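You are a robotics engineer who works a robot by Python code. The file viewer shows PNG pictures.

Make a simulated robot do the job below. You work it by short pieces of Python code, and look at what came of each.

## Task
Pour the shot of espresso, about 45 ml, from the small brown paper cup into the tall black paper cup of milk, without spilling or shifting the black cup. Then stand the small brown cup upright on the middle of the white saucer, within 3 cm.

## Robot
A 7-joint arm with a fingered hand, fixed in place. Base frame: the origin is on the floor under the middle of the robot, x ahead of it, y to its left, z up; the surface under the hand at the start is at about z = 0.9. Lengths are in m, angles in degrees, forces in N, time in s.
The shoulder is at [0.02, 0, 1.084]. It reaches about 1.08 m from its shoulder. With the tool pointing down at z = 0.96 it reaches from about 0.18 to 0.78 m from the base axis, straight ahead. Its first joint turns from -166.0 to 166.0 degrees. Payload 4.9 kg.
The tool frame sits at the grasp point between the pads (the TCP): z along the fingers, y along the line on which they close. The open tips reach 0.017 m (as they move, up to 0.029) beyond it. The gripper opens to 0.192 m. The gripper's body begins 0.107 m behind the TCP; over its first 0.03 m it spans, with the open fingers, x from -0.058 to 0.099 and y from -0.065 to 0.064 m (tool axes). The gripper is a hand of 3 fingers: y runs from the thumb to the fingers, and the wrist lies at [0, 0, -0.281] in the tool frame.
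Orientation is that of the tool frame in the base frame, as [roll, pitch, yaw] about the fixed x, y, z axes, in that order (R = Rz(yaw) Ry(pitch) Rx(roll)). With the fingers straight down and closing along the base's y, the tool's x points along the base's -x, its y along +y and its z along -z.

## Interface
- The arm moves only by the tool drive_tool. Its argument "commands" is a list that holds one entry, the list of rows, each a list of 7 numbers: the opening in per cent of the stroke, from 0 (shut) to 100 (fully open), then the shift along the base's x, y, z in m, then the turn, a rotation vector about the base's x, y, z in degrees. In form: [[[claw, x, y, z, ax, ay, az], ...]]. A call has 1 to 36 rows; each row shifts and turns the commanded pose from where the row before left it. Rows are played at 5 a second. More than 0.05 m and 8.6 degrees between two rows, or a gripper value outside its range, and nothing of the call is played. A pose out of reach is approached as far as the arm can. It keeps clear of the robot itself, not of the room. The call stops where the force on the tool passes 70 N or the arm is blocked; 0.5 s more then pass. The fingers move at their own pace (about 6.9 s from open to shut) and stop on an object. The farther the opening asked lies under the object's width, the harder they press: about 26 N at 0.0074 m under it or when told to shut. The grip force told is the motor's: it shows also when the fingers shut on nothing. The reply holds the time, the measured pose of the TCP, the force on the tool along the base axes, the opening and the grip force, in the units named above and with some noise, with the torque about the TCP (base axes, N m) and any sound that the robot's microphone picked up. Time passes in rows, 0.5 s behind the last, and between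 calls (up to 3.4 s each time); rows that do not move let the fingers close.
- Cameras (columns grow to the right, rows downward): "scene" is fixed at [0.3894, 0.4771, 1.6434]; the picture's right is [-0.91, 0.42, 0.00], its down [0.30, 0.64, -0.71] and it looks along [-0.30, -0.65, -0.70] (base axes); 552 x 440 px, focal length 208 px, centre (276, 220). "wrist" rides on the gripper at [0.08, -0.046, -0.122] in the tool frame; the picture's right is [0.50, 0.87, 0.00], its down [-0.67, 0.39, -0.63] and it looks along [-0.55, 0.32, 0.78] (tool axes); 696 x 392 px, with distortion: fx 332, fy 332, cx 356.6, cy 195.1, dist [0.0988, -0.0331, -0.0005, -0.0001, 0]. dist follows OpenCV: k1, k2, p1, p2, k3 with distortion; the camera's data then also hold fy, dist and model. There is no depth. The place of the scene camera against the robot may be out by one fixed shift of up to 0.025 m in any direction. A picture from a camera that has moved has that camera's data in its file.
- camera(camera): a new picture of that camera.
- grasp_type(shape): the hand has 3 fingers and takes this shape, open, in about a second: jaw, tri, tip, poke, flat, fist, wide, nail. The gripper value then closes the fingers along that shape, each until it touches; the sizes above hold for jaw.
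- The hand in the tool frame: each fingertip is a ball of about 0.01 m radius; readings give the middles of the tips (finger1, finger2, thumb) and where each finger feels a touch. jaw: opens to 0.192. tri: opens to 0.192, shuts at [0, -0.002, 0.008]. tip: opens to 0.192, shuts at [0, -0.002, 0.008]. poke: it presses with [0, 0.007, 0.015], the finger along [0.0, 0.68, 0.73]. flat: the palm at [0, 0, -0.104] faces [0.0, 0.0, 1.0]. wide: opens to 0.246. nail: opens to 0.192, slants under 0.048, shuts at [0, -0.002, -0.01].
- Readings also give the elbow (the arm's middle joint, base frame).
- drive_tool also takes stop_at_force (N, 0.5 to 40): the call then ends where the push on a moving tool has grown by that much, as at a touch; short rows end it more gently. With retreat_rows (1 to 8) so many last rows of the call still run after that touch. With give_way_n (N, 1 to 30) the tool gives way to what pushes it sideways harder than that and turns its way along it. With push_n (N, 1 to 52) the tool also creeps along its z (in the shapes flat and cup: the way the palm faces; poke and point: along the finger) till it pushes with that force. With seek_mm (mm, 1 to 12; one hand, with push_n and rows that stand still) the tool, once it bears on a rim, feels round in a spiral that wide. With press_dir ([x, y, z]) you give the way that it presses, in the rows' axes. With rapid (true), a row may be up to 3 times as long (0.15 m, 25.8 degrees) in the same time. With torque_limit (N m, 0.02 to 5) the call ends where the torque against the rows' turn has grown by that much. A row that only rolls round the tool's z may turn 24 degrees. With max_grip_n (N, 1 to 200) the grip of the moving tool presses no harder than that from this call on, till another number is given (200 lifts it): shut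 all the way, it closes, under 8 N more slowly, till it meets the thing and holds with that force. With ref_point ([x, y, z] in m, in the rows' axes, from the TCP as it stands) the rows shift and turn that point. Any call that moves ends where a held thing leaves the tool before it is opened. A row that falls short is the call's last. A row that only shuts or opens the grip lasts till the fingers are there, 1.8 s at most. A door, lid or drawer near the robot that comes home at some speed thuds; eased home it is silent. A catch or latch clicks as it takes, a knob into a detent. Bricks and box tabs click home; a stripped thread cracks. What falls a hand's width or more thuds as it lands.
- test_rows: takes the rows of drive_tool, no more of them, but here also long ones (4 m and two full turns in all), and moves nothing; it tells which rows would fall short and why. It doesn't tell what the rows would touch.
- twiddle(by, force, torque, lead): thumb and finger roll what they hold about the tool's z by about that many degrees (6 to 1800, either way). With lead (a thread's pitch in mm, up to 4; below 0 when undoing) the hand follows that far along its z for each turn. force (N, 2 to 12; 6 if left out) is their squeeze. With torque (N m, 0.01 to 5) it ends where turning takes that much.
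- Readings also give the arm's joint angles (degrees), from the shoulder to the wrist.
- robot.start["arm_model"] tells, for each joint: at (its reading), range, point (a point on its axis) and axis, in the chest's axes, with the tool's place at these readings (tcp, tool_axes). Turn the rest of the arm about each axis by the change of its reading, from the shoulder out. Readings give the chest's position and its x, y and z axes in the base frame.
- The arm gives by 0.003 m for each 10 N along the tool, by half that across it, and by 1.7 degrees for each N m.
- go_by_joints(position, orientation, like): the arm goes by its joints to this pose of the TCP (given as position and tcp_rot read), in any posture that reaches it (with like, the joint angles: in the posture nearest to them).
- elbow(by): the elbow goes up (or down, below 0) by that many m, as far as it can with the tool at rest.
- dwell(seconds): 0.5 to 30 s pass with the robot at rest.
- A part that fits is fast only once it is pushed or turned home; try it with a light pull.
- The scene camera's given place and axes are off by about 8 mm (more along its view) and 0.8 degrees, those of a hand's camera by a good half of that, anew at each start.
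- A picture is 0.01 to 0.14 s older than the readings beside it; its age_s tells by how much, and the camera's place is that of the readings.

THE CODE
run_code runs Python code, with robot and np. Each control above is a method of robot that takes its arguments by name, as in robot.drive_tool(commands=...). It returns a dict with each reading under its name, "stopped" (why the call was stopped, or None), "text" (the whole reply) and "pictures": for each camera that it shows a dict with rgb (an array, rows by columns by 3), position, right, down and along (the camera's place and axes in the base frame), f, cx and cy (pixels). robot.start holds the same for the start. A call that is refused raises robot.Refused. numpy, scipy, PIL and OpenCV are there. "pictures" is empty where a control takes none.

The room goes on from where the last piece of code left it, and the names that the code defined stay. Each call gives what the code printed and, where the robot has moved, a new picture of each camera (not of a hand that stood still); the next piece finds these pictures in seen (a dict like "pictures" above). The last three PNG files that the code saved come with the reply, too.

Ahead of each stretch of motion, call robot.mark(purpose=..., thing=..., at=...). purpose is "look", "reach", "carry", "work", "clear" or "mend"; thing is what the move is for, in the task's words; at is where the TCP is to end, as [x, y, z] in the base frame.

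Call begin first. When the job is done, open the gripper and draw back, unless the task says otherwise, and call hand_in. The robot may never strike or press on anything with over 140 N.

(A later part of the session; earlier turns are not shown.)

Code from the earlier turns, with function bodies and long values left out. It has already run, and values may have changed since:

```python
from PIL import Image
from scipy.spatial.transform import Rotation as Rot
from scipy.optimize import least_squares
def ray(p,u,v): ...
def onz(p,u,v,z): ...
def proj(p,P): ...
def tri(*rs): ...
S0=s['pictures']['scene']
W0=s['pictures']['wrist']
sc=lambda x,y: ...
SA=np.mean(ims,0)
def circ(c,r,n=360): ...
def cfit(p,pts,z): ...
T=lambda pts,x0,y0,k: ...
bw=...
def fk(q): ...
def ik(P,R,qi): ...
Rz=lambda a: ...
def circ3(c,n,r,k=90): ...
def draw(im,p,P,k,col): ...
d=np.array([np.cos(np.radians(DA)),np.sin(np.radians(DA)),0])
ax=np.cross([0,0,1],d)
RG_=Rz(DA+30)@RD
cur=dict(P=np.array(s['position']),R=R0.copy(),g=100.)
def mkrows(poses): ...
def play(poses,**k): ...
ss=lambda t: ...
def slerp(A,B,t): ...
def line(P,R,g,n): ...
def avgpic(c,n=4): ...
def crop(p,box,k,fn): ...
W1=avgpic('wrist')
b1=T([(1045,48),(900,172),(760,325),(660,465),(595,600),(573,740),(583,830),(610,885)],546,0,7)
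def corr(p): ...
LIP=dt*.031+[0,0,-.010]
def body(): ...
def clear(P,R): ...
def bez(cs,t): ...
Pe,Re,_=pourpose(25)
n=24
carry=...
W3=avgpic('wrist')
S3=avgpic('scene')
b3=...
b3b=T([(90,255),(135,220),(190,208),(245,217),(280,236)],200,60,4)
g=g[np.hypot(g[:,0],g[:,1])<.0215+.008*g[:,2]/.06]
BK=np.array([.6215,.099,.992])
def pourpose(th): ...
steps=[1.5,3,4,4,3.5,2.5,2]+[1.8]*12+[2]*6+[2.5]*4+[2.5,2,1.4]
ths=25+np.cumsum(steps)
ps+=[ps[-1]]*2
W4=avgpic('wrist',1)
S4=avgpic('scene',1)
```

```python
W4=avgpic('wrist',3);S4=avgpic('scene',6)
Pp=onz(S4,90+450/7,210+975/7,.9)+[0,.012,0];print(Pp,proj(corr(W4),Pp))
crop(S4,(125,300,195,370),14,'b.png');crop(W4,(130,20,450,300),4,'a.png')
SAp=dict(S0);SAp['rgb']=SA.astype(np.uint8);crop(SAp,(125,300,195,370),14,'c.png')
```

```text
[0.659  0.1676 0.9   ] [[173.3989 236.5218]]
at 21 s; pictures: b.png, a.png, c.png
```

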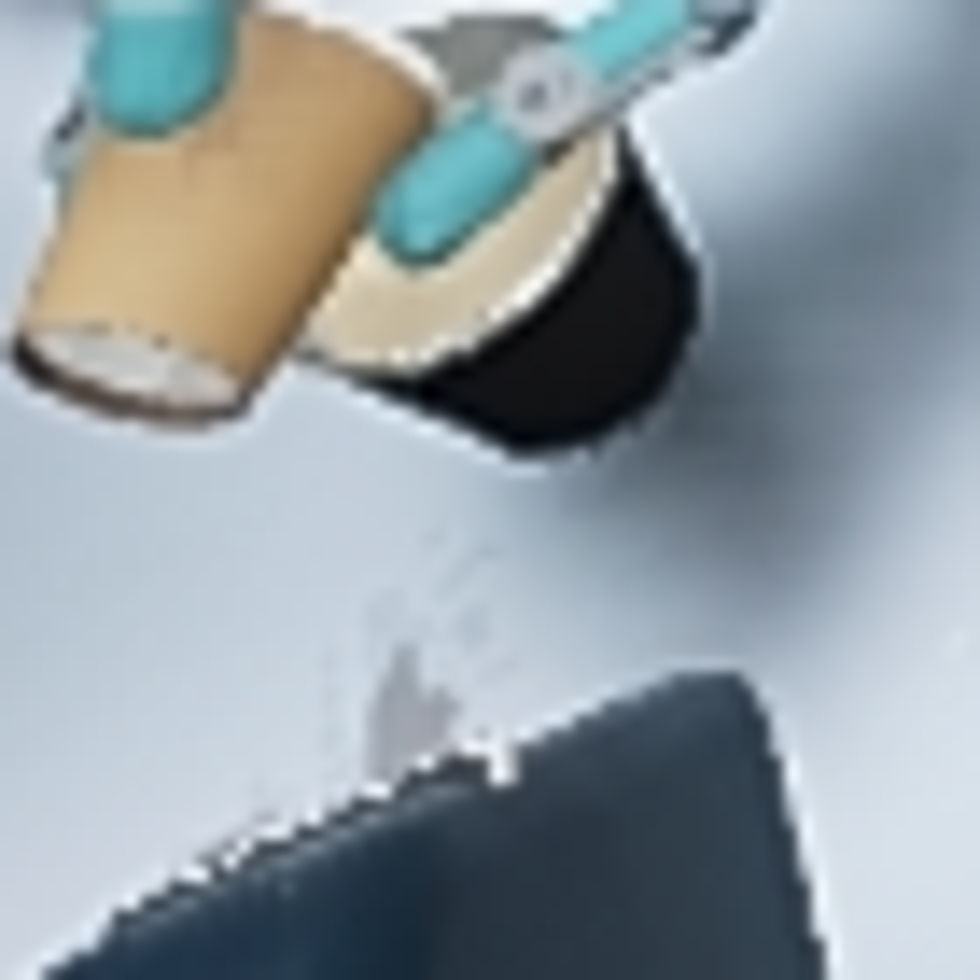

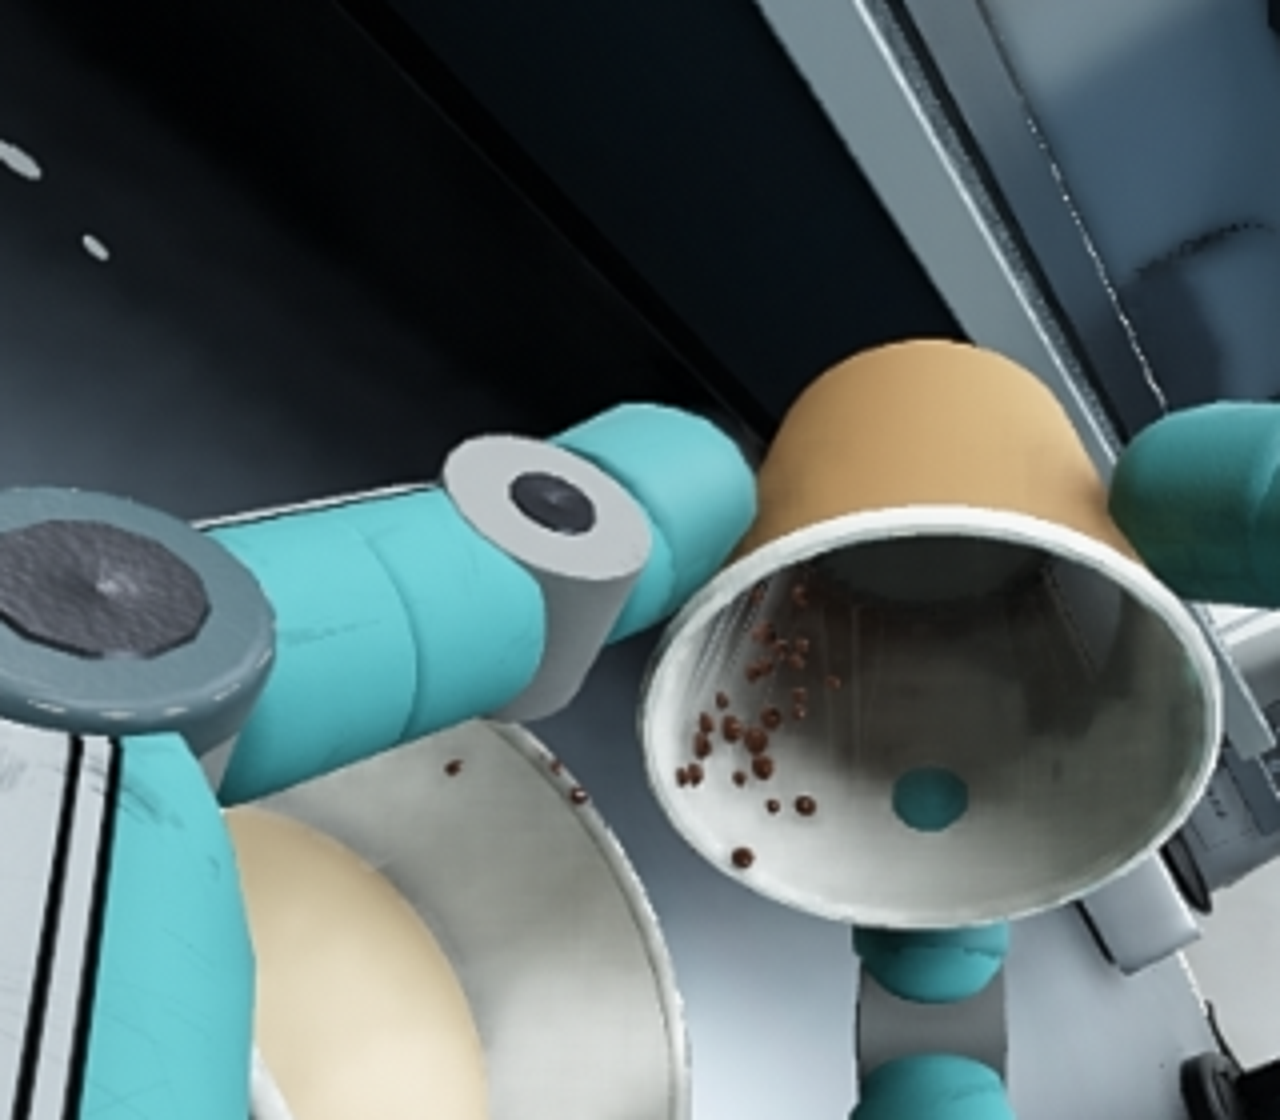

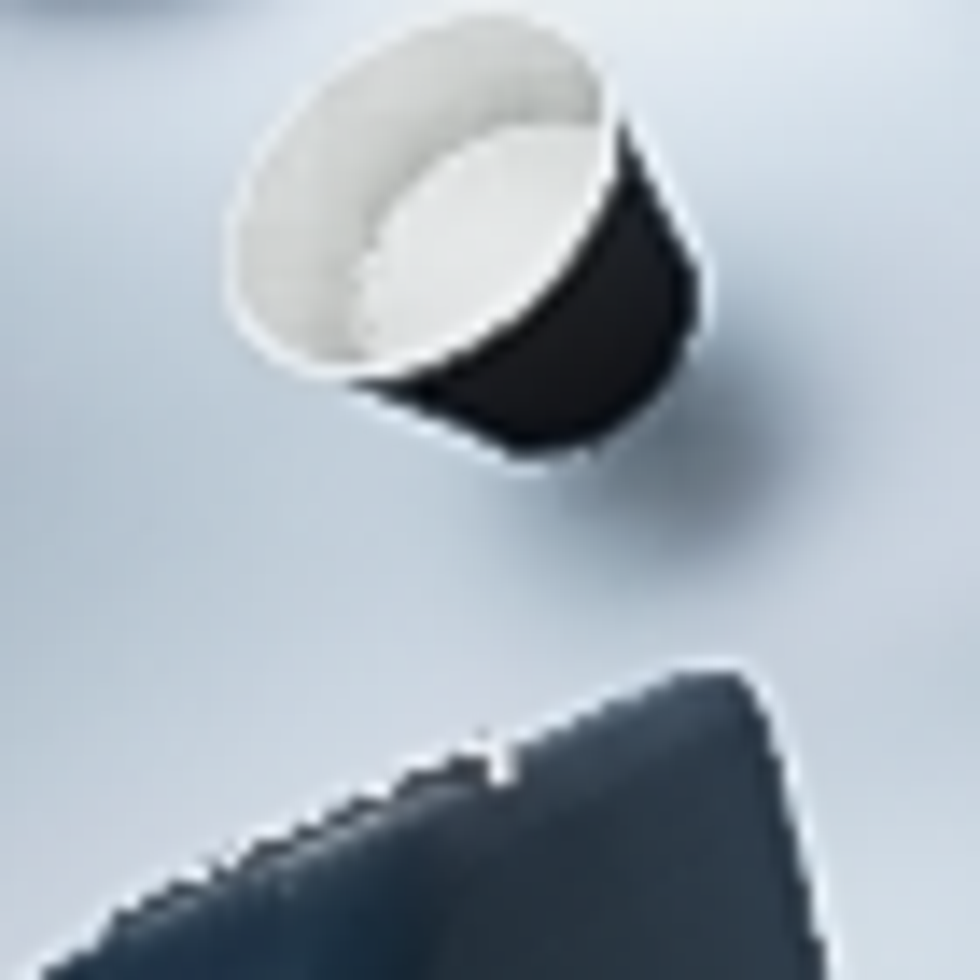

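```python
l4=T([(115,427),(170,437),(230,482),(275,545),(300,615),(305,690),(295,745)],150,80,3)
b4=T([(335,365),(390,425),(435,515),(458,620),(450,715),(410,780),(340,808),(270,795),(195,745),(135,665)],150,80,3)
for z in(.958,.96,.962,.964,.966,.968):print(z,cfit(corr(W4),l4,z))
for z in(.99,.992,.994):print(z,cfit(corr(W4),b4,z))
m3=T([(185,568),(240,575),(290,564),(330,543),(360,515)],200,60,4)
m1=T([(640,682),(720,676),(820,645),(920,595),(1040,515)],546,0,7)
def level(p,pts):
    f=lambda x:[np.linalg.norm(onz(p,u,v,x[0])[:2]-BK[:2])-(.0262+.011*(x[0]-.9)/.092) for u,v in pts]
    r=least_squares(f,[.955]);return r.x,np.std(r.fun)
print(level(corr(W3),m3),level(corr(W1),m1),level(corr(W4),l4))
SC=np.array([.710,-.120])
Pe=np.array([*SC,.975]);n=26;back=[]
for i in range(1,n+1):
    t=i/n;th=95*(1-ss(t/.8))
    P,R,_=pourpose(th);u=ss((t-.17)/.83)
    P=bez([P,P+[.01,-.03,.06],Pe+[0,0,.11],Pe],u);back.append((P,R,0))
    cam=dict(W4);Rr=R@cur['R'].T;cam['position']=P+R@[.08,-.046,-.122]
    for k in('right','down','along'):cam[k]=Rr@W4[k]
    print(i,round(th),P,clear(P,R),proj(cam,Pp).round())
print(robot.test_rows(commands=[mkrows(back)])['text'])
```

```text
0.958 (array([0.6252, 0.103 , 0.0354]), np.float64(0.00045638671620264247))
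0.96 (array([0.6232, 0.1019, 0.0349]), np.float64(0.0004492365918676502))
0.962 (array([0.6213, 0.1008, 0.0343]), np.float64(0.000442086467532692))
0.964 (array([0.6193, 0.0997, 0.0337]), np.float64(0.000434936343197693))
0.966 (array([0.6173, 0.0986, 0.0332]), np.float64(0.0004277862188627103))
0.968 (array([0.6154, 0.0975, 0.0326]), np.float64(0.0004206360945277277))
0.99 (array([0.6235, 0.1035, 0.0417]), np.float64(0.0002967299383204183))
0.992 (array([0.6209, 0.102 , 0.0408]), np.float64(0.00029052598888530933))
0.994 (array([0.6183, 0.1005, 0.0399]), np.float64(0.0002843220394502403))
(array([0.9489]), np.float64(0.0005264021514373666)) (array([0.9464]), np.float64(0.0006250443340876961)) (array([0.963]), np.float64(0.0012588995946374447))
1 94 [0.6284 0.1138 1.0523] [0.0178 0.0277 0.0439 0.9741 1.0309] [[169. 235.]]
2 93 [0.6289 0.115  1.0509] [0.0173 0.0266 0.0447 0.9779 1.0385] [[174. 230.]]
3 90 [0.6298 0.1167 1.0488] [0.0164 0.025  0.0457 0.9837 1.0506] [[182. 222.]]
4 86 [0.6309 0.1191 1.0469] [0.0161 0.0238 0.0467 0.9889 1.0675] [[192. 212.]]
5 81 [0.6322 0.1216 1.0448] [0.0156 0.0228 0.0482 0.9958 1.088 ] [[204. 201.]]
6 76 [0.634  0.1233 1.0453] [0.0173 0.0221 0.052  1.0069 1.114 ] [[214. 189.]]
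7 70 [0.6365 0.1236 1.0475] [0.0203 0.0224 0.0594 1.0092 1.1437] [[224. 174.]]
8 64 [0.6392 0.1209 1.0522] [0.0266 0.0239 0.0727 1.0099 1.177 ] [[233. 156.]]
9 57 [0.6427 0.1152 1.0582] [0.0346 0.0243 0.0901 1.0121 1.2111] [[245. 133.]]
10 50 [0.6469 0.1057 1.0648] [0.0419 0.0241 0.1107 1.0156 1.2445] [[258. 106.]]
11 43 [0.6521 0.0922 1.0727] [0.0506 0.029  0.1334 1.021  1.2769] [[274.  75.]]
12 37 [0.6582 0.0752 1.0796] [0.0586 0.0342 0.1558 1.0261 1.3051] [[293.  38.]]
13 30 [0.6647 0.0545 1.0845] [0.0648 0.0404 0.176  1.03   1.3277] [[317.  -6.]]
14 24 [0.6715 0.0308 1.086 ] [0.0728 0.0492 0.1909 1.0312 1.3431] [[347. -59.]]
15 18 [0.6782 0.0052 1.0828] [0.0841 0.0602 0.1978 1.0283 1.35  ] [[ 386. -125.]]
16 13 [ 0.6847 -0.0204  1.0765] [0.0989 0.0766 0.1985 1.0228 1.3505] [[ 433. -206.]]
17 8 [ 0.6908 -0.0445  1.0676] [0.1109 0.0967 0.1949 1.0148 1.3456] [[ 489. -297.]]
18 5 [ 0.6962 -0.0661  1.0564] [0.1215 0.1171 0.1897 1.0047 1.3364] [[ 540. -360.]]
19 2 [ 0.7008 -0.0841  1.0435] [0.1296 0.135  0.184  0.9928 1.3244] [[ 513. -222.]]
20 0 [ 0.7044 -0.0982  1.0298] [0.1368 0.1476 0.1788 0.9797 1.3108] [[159. 676.]]
21 0 [ 0.707  -0.1083  1.0161] [0.1421 0.1557 0.1744 0.9661 1.2971] [[-1024.  3423.]]
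22 0 [ 0.7086 -0.1147  1.0031] [0.1445 0.1602 0.1699 0.9531 1.2841] [[-4007. 10077.]]
23 0 [ 0.7095 -0.1181  0.9918] [0.1447 0.1627 0.1652 0.9418 1.2728] [[-10584.  24302.]]
24 0 [ 0.7099 -0.1196  0.9829] [0.1441 0.1639 0.1609 0.9329 1.2639] [[-21966.  48330.]]
25 0 [ 0.71   -0.12    0.9771] [0.1434 0.1643 0.1579 0.9271 1.2581] [[-35280.  75959.]]
26 0 [ 0.71  -0.12   0.975] [0.1431 0.1644 0.1568 0.925  1.256 ] [[-41760.  89285.]]
every row is in reach
fingertips at the last pose, as now bent (base frame): [[0.724, -0.09, 0.968], [0.729, -0.15, 0.968], [0.675, -0.125, 0.968]]
at 21 s; pictures: scene, wrist
```

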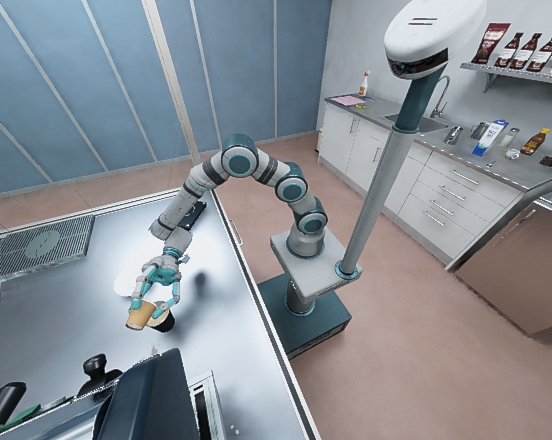

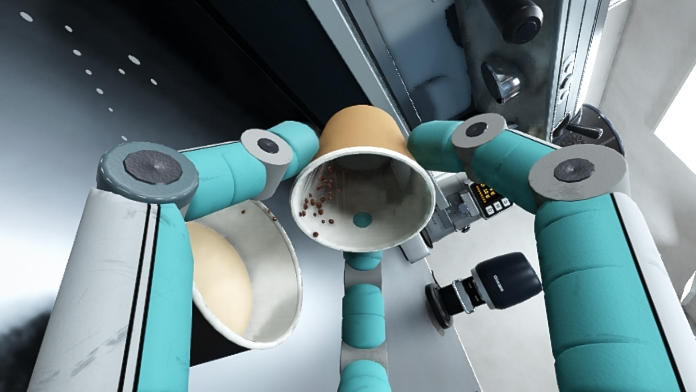

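```python
def bp(t):
    th=95*(1-ss(t/.8));P,R,_=pourpose(th);u=ss((t-.17)/.83)
    return bez([P,P+[.01,-.03,.06],Pe+[0,0,.11],Pe],u),R,0
robot.mark(purpose='carry',thing='small brown paper cup',at=[.710,-.120,.956])
r5=play([bp(i/26) for i in [1,2,3,4,5,6,7,8,9,9.9,10.6,11.05,11.2]])
W5=avgpic('wrist',2);crop(W5,(190,0,400,160),6,'a.png')
```

```text
clock: 23.9
position: [0.653, 0.0874, 1.0742]
tcp_rot: [155.6, -35.5, 102.9]
ft_force: [-0.6, 0.9, -0.2]
moment: [0.03, -0.01, 0.02]
gripper_width: 0.0513
grasp_force: 5.0
shape: jaw
fingertips: [[0.03, 0.0166, 0.007], [-0.0297, 0.0184, 0.0082], [0.0, -0.0353, 0.007]]
touch: [[0.0219, 0.0135, 0.0065], [-0.0227, 0.0131, 0.0067], [-0.0008, -0.0279, 0.006]]
joint angles: [3.6, 18.2, 1.7, 86.9, 44.4, 63.2, -25.9]
elbow: [0.1726, -0.0116, 1.4135]
joints allow a turn about the tool's z of: [190.0, -140.0]
chest position: [-0.0003, -0.0005, 1.0838]
chest axes: [[1.0, 0.0, -0.0001], [0.0, 1.0, 0.0], [0.0001, 0.0, 1.0]]
cmd [0.6532 0.0892 1.0741] [155.74   -35.438  102.8568]
at 24 s; pictures: scene, wrist, a.png
```

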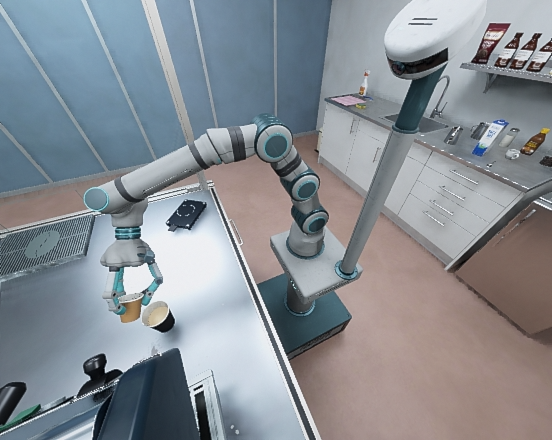

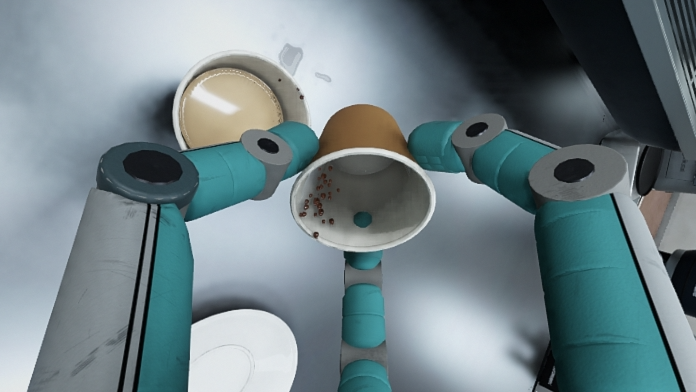

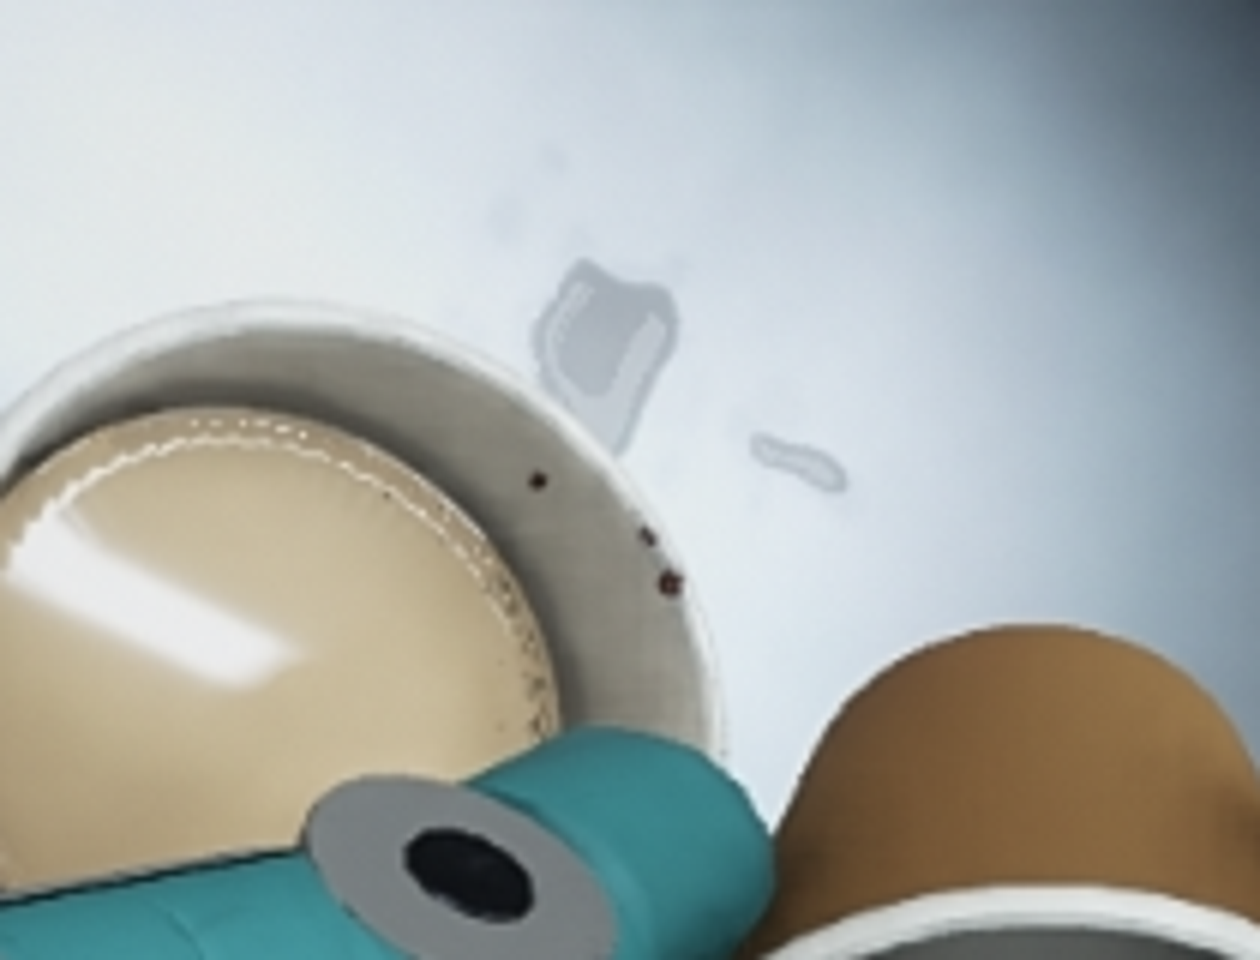

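```python
print([onz(corr(W5),*uv,.9) for uv in T([(535,335),(680,315),(585,260),(620,455)],190,0,6)])
r6=play([bp(i/26) for i in [11.5,12.1,13,14,15,16,17,18,19,20,21,22,23,24,25,26]])
W6=avgpic('wrist',2);crop(W6,(180,0,540,280),3,'a.png')
```

```text
[array([0.6526, 0.173 , 0.9   ]), array([0.6711, 0.1878, 0.9   ]), array([0.6553, 0.1862, 0.9   ]), array([0.6703, 0.165 , 0.9   ])]
clock: 27.4
position: [0.7091, -0.1215, 0.9749]
tcp_rot: [179.8, 0.1, 95.0]
ft_force: [-0.5, -0.1, -0.1]
moment: [-0.03, -0.01, -0.02]
gripper_width: 0.0513
grasp_force: 4.7
shape: jaw
fingertips: [[0.03, 0.0166, 0.007], [-0.0297, 0.0184, 0.0082], [0.0, -0.0353, 0.007]]
touch: [[0.0216, 0.0153, 0.0063], [-0.0223, 0.014, 0.0067], [-0.0008, -0.0272, 0.0061]]
joint angles: [4.4, 43.4, 0.0, 60.7, 0.1, 75.8, -9.4]
elbow: [0.2973, -0.0215, 1.3216]
joints allow a turn about the tool's z of: [180.0, -160.0]
chest position: [-0.0003, -0.0005, 1.0838]
chest axes: [[1.0, 0.0, -0.0001], [0.0, 1.0, 0.0], [0.0001, 0.0, 1.0]]
cmd [ 0.71  -0.12   0.975] [180.   0.  95.]
at 27 s; pictures: scene, wrist, a.png
```

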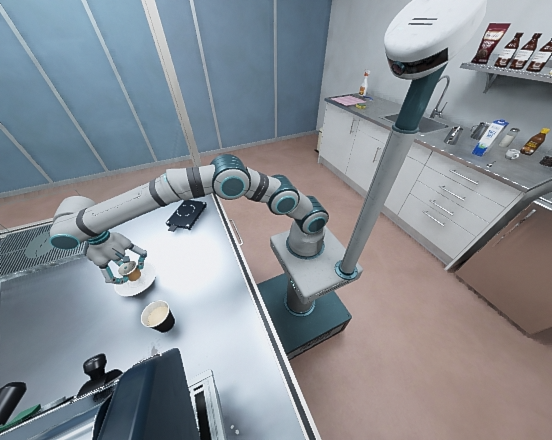

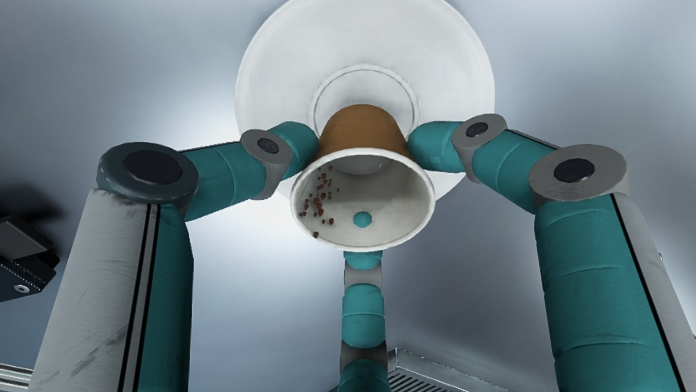

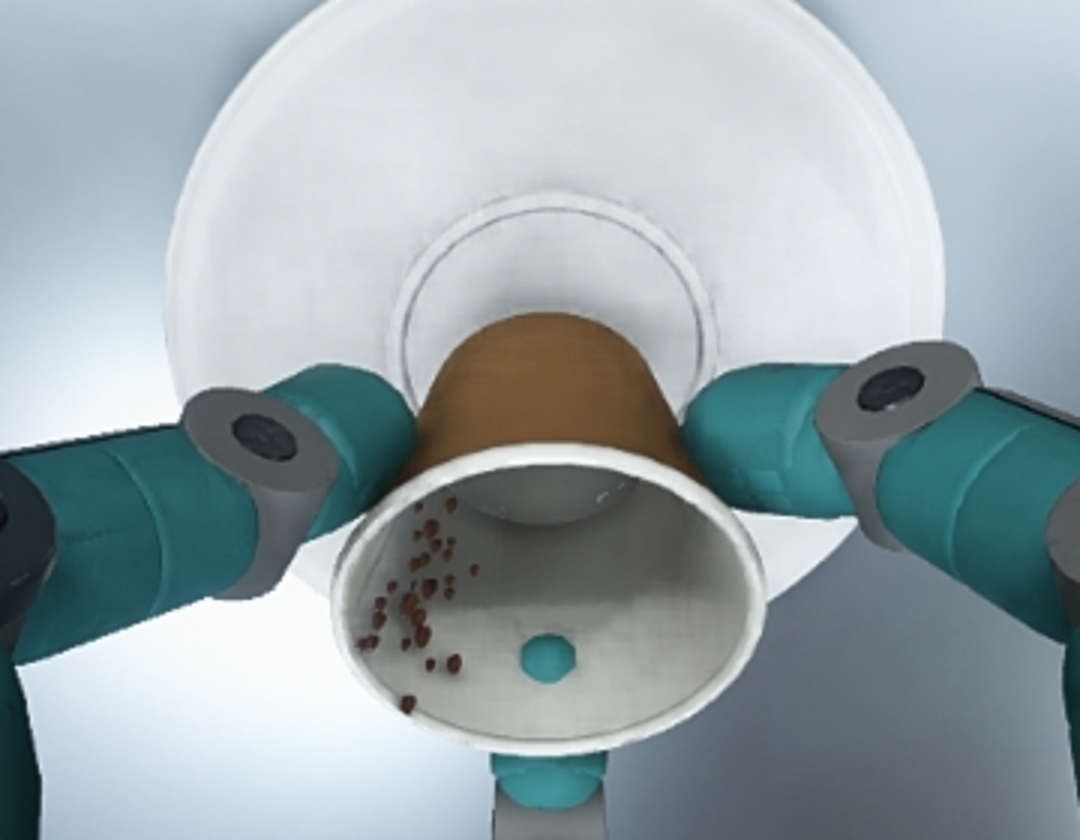

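```python
s6=T([(325,2),(240,80),(185,180),(164,300),(178,410),(795,2),(880,80),(930,180),(945,300),(800,580)],180,0,3)
s6i=T([(550,207),(470,228),(420,280),(404,345),(640,230),(690,290),(703,350)],180,0,3)
print(cfit(corr(W6),s6,.92),cfit(corr(W6),s6i,.906),cfit(corr(W6),s6i,.909))
c=cfit(corr(W6),s6,.92)[0][:2]
assert np.linalg.norm(c-SC)<.008
zs=[.971,.967,.964,.962,.960,.9585,.957,.9555,.954,.9525,.951]
ps=[(np.array([*(SC+(c-SC)*min(1,(i+1)/3)),z]),RG_,0) for i,z in enumerate(zs)]
r7=play(ps,stop_at_force=2)
print(r7['stopped'])
```

```text
(array([ 0.7123, -0.1215,  0.0736]), np.float64(0.00024756044913438135)) (array([ 0.7125, -0.1216,  0.0307]), np.float64(0.0002135495201832935)) (array([ 0.7116, -0.1204,  0.0302]), np.float64(0.00021017872705173367))
clock: 30.2
position: [0.7126, -0.1238, 0.9542]
tcp_rot: [179.8, 0.1, 95.0]
ft_force: [0.0, -0.3, 0.5]
moment: [0.03, 0.01, 0.03]
gripper_width: 0.0513
grasp_force: 4.9
shape: jaw
fingertips: [[0.0297, 0.0168, 0.0071], [-0.0301, 0.0182, 0.007], [0.0002, -0.0342, 0.0074]]
touch: [[0.0217, 0.0144, 0.0068], [-0.0223, 0.0141, 0.0071], [-0.0007, -0.0261, 0.0062]]
joint angles: [4.5, 44.4, 0.8, 60.7, 0.1, 73.9, -9.5]
elbow: [0.3037, -0.0204, 1.3147]
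joints allow a turn about the tool's z of: [180.0, -160.0]
chest position: [-0.0003, -0.0005, 1.0838]
chest axes: [[1.0, 0.0, -0.0001], [0.0, 1.0, 0.0], [0.0001, 0.0, 1.0]]
stopped in row 11: the force on the tool changed by as much as was asked; the commanded pose now lies on the row's line, as far along as the tool got
cmd [ 0.7123 -0.1215  0.951 ] [180.   0.  95.]
stopped in row 11: the force on the tool changed by as much as was asked; the commanded pose now lies on the row's line, as far along as the tool got
at 30 s; pictures: scene, wrist
```

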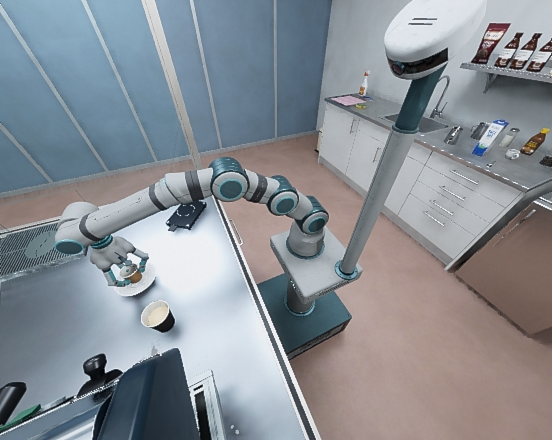

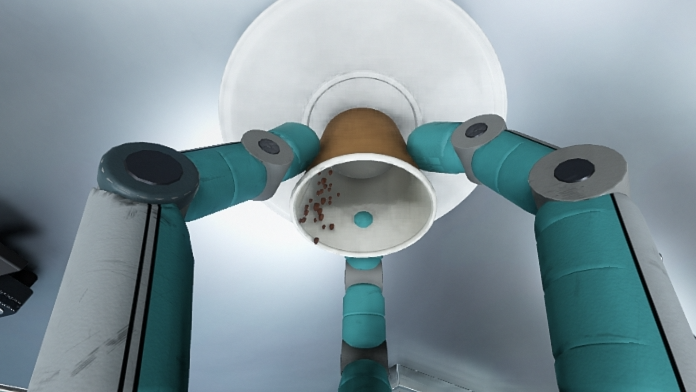

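```python
cur['P']=np.array([.7123,-.1225,.954])
E=np.array([.700,-.115,1.09])
robot.mark(purpose='clear',thing='small brown paper cup',at=E.tolist())
P=cur['P'].copy()
ps=[(P,RG_,46)]+[(bez([P,P+[0,0,.08],E],ss(i/9)),RG_,70) for i in range(1,10)]
r8=play(ps)
W8=avgpic('wrist',3);S8=avgpic('scene',6)
crop(W8,(270,0,460,170),6,'a.png');crop(S8,(100,240,230,370),8,'b.png')
Image.fromarray(np.clip(np.abs(S8['rgb']-SA)*4,0,255).astype(np.uint8)).resize((1104,880)).save('c.png')
```

```text
clock: 33.3
position: [0.7005, -0.1163, 1.0901]
tcp_rot: [179.7, 0.1, 94.9]
ft_force: [-0.8, 0.1, 0.4]
moment: [-0.02, -0.01, 0.01]
gripper_width: 0.1338
grasp_force: 0.1
shape: jaw
fingertips: [[0.0659, 0.0374, 0.008], [-0.0666, 0.0366, 0.0085], [0.0002, -0.0774, 0.0082]]
joint angles: [4.1, 42.1, -4.6, 53.1, 0.1, 89.1, -9.0]
elbow: [0.2807, -0.0209, 1.3386]
joints allow a turn about the tool's z of: [180.0, -160.0]
chest position: [-0.0003, -0.0005, 1.0838]
chest axes: [[1.0, 0.0, -0.0001], [0.0, 1.0, 0.0], [0.0001, 0.0, 1.0]]
cmd [ 0.7   -0.115  1.09 ] [180.   0.  95.]
at 33 s; pictures: scene, wrist, a.png, b.png, c.png
```

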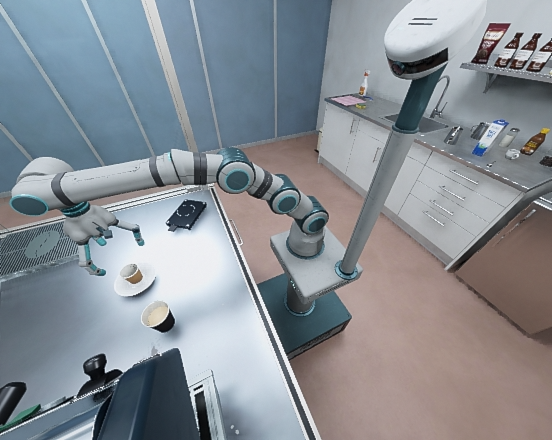

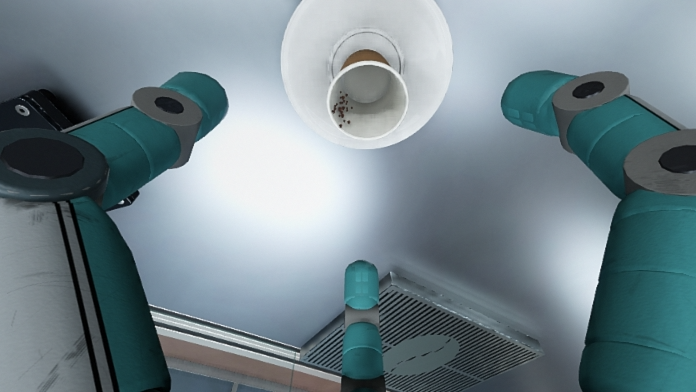

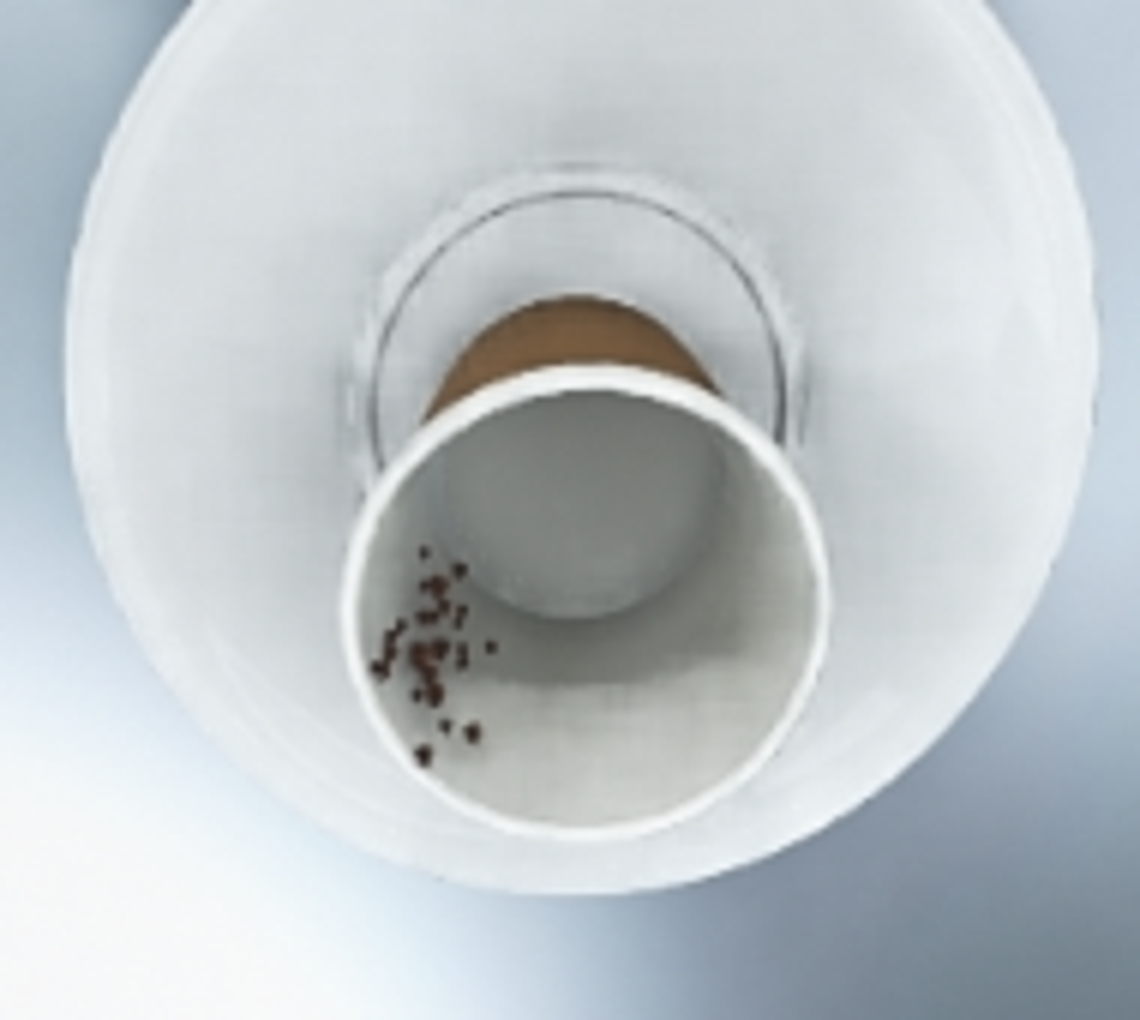

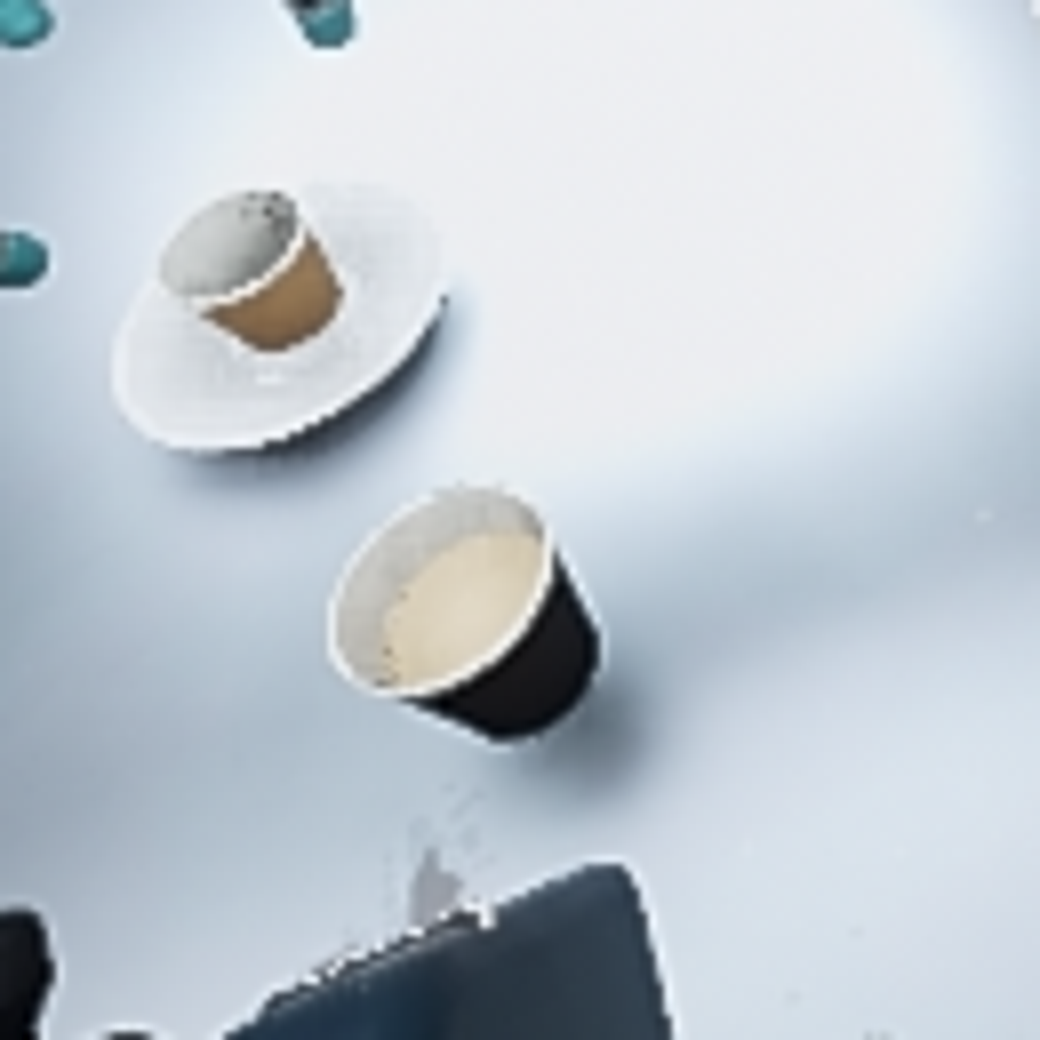

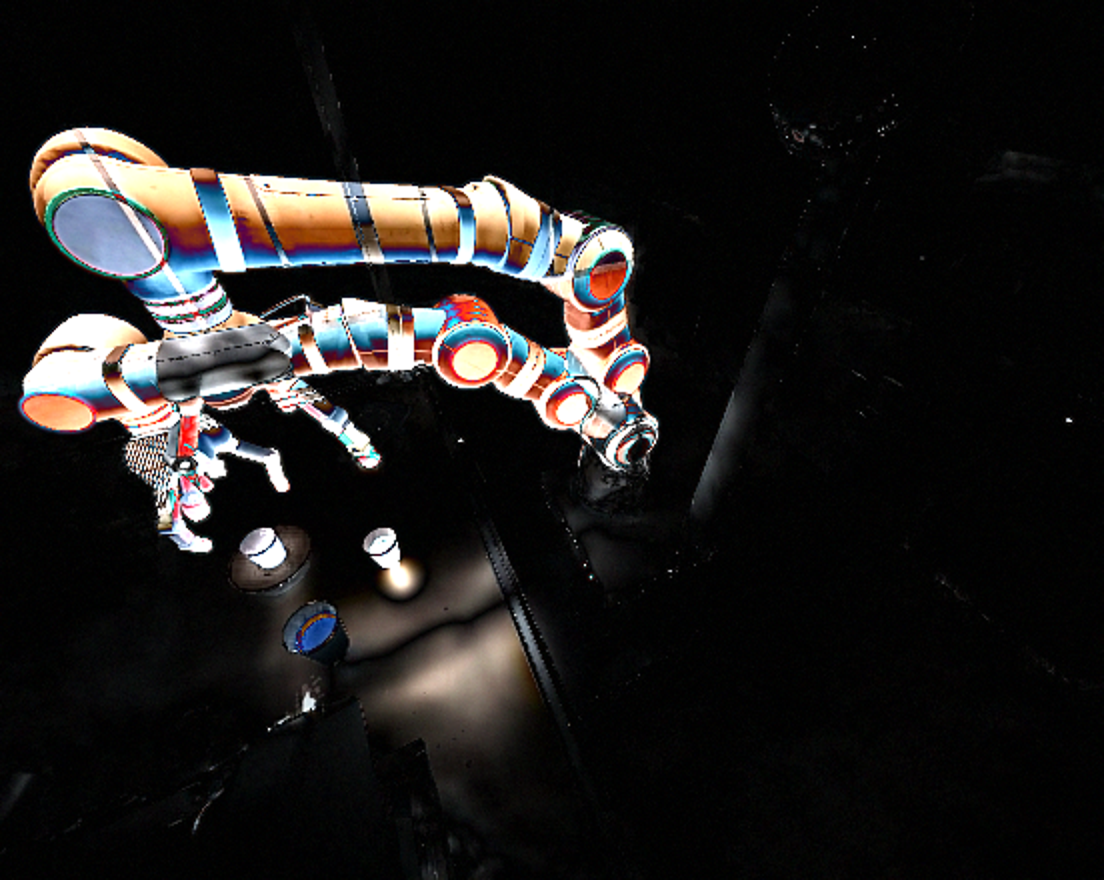

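```python
s8=T([(190,2),(100,170),(65,370),(130,620),(320,825),(570,895),(830,820),(1030,620),(1100,350),(1060,150),(975,2)],270,0,6)
e8=T([(585,363),(450,405),(365,500),(338,615),(400,765),(585,842),(760,770),(832,610),(800,480),(715,398)],270,0,6)
e8b=T([(450,375),(505,317),(580,295),(650,315),(700,365)],270,0,6)
a=cfit(corr(W8),s8,.92)[0];b=cfit(corr(W8),e8,.967)[0];c=cfit(corr(W8),e8b,.906)[0]
print(a,b,c,np.linalg.norm(a[:2]-b[:2]),np.linalg.norm(a[:2]-c[:2]))
```

```text
[ 0.7115 -0.1212  0.0739] [ 0.714  -0.1255  0.032 ] [ 0.7141 -0.125   0.0219] 0.004914869217033671 0.004561392952461166
at 33 s; pictures: none, as the robot has not moved
```

Request:
hand_in()

```text
Handed in.
```

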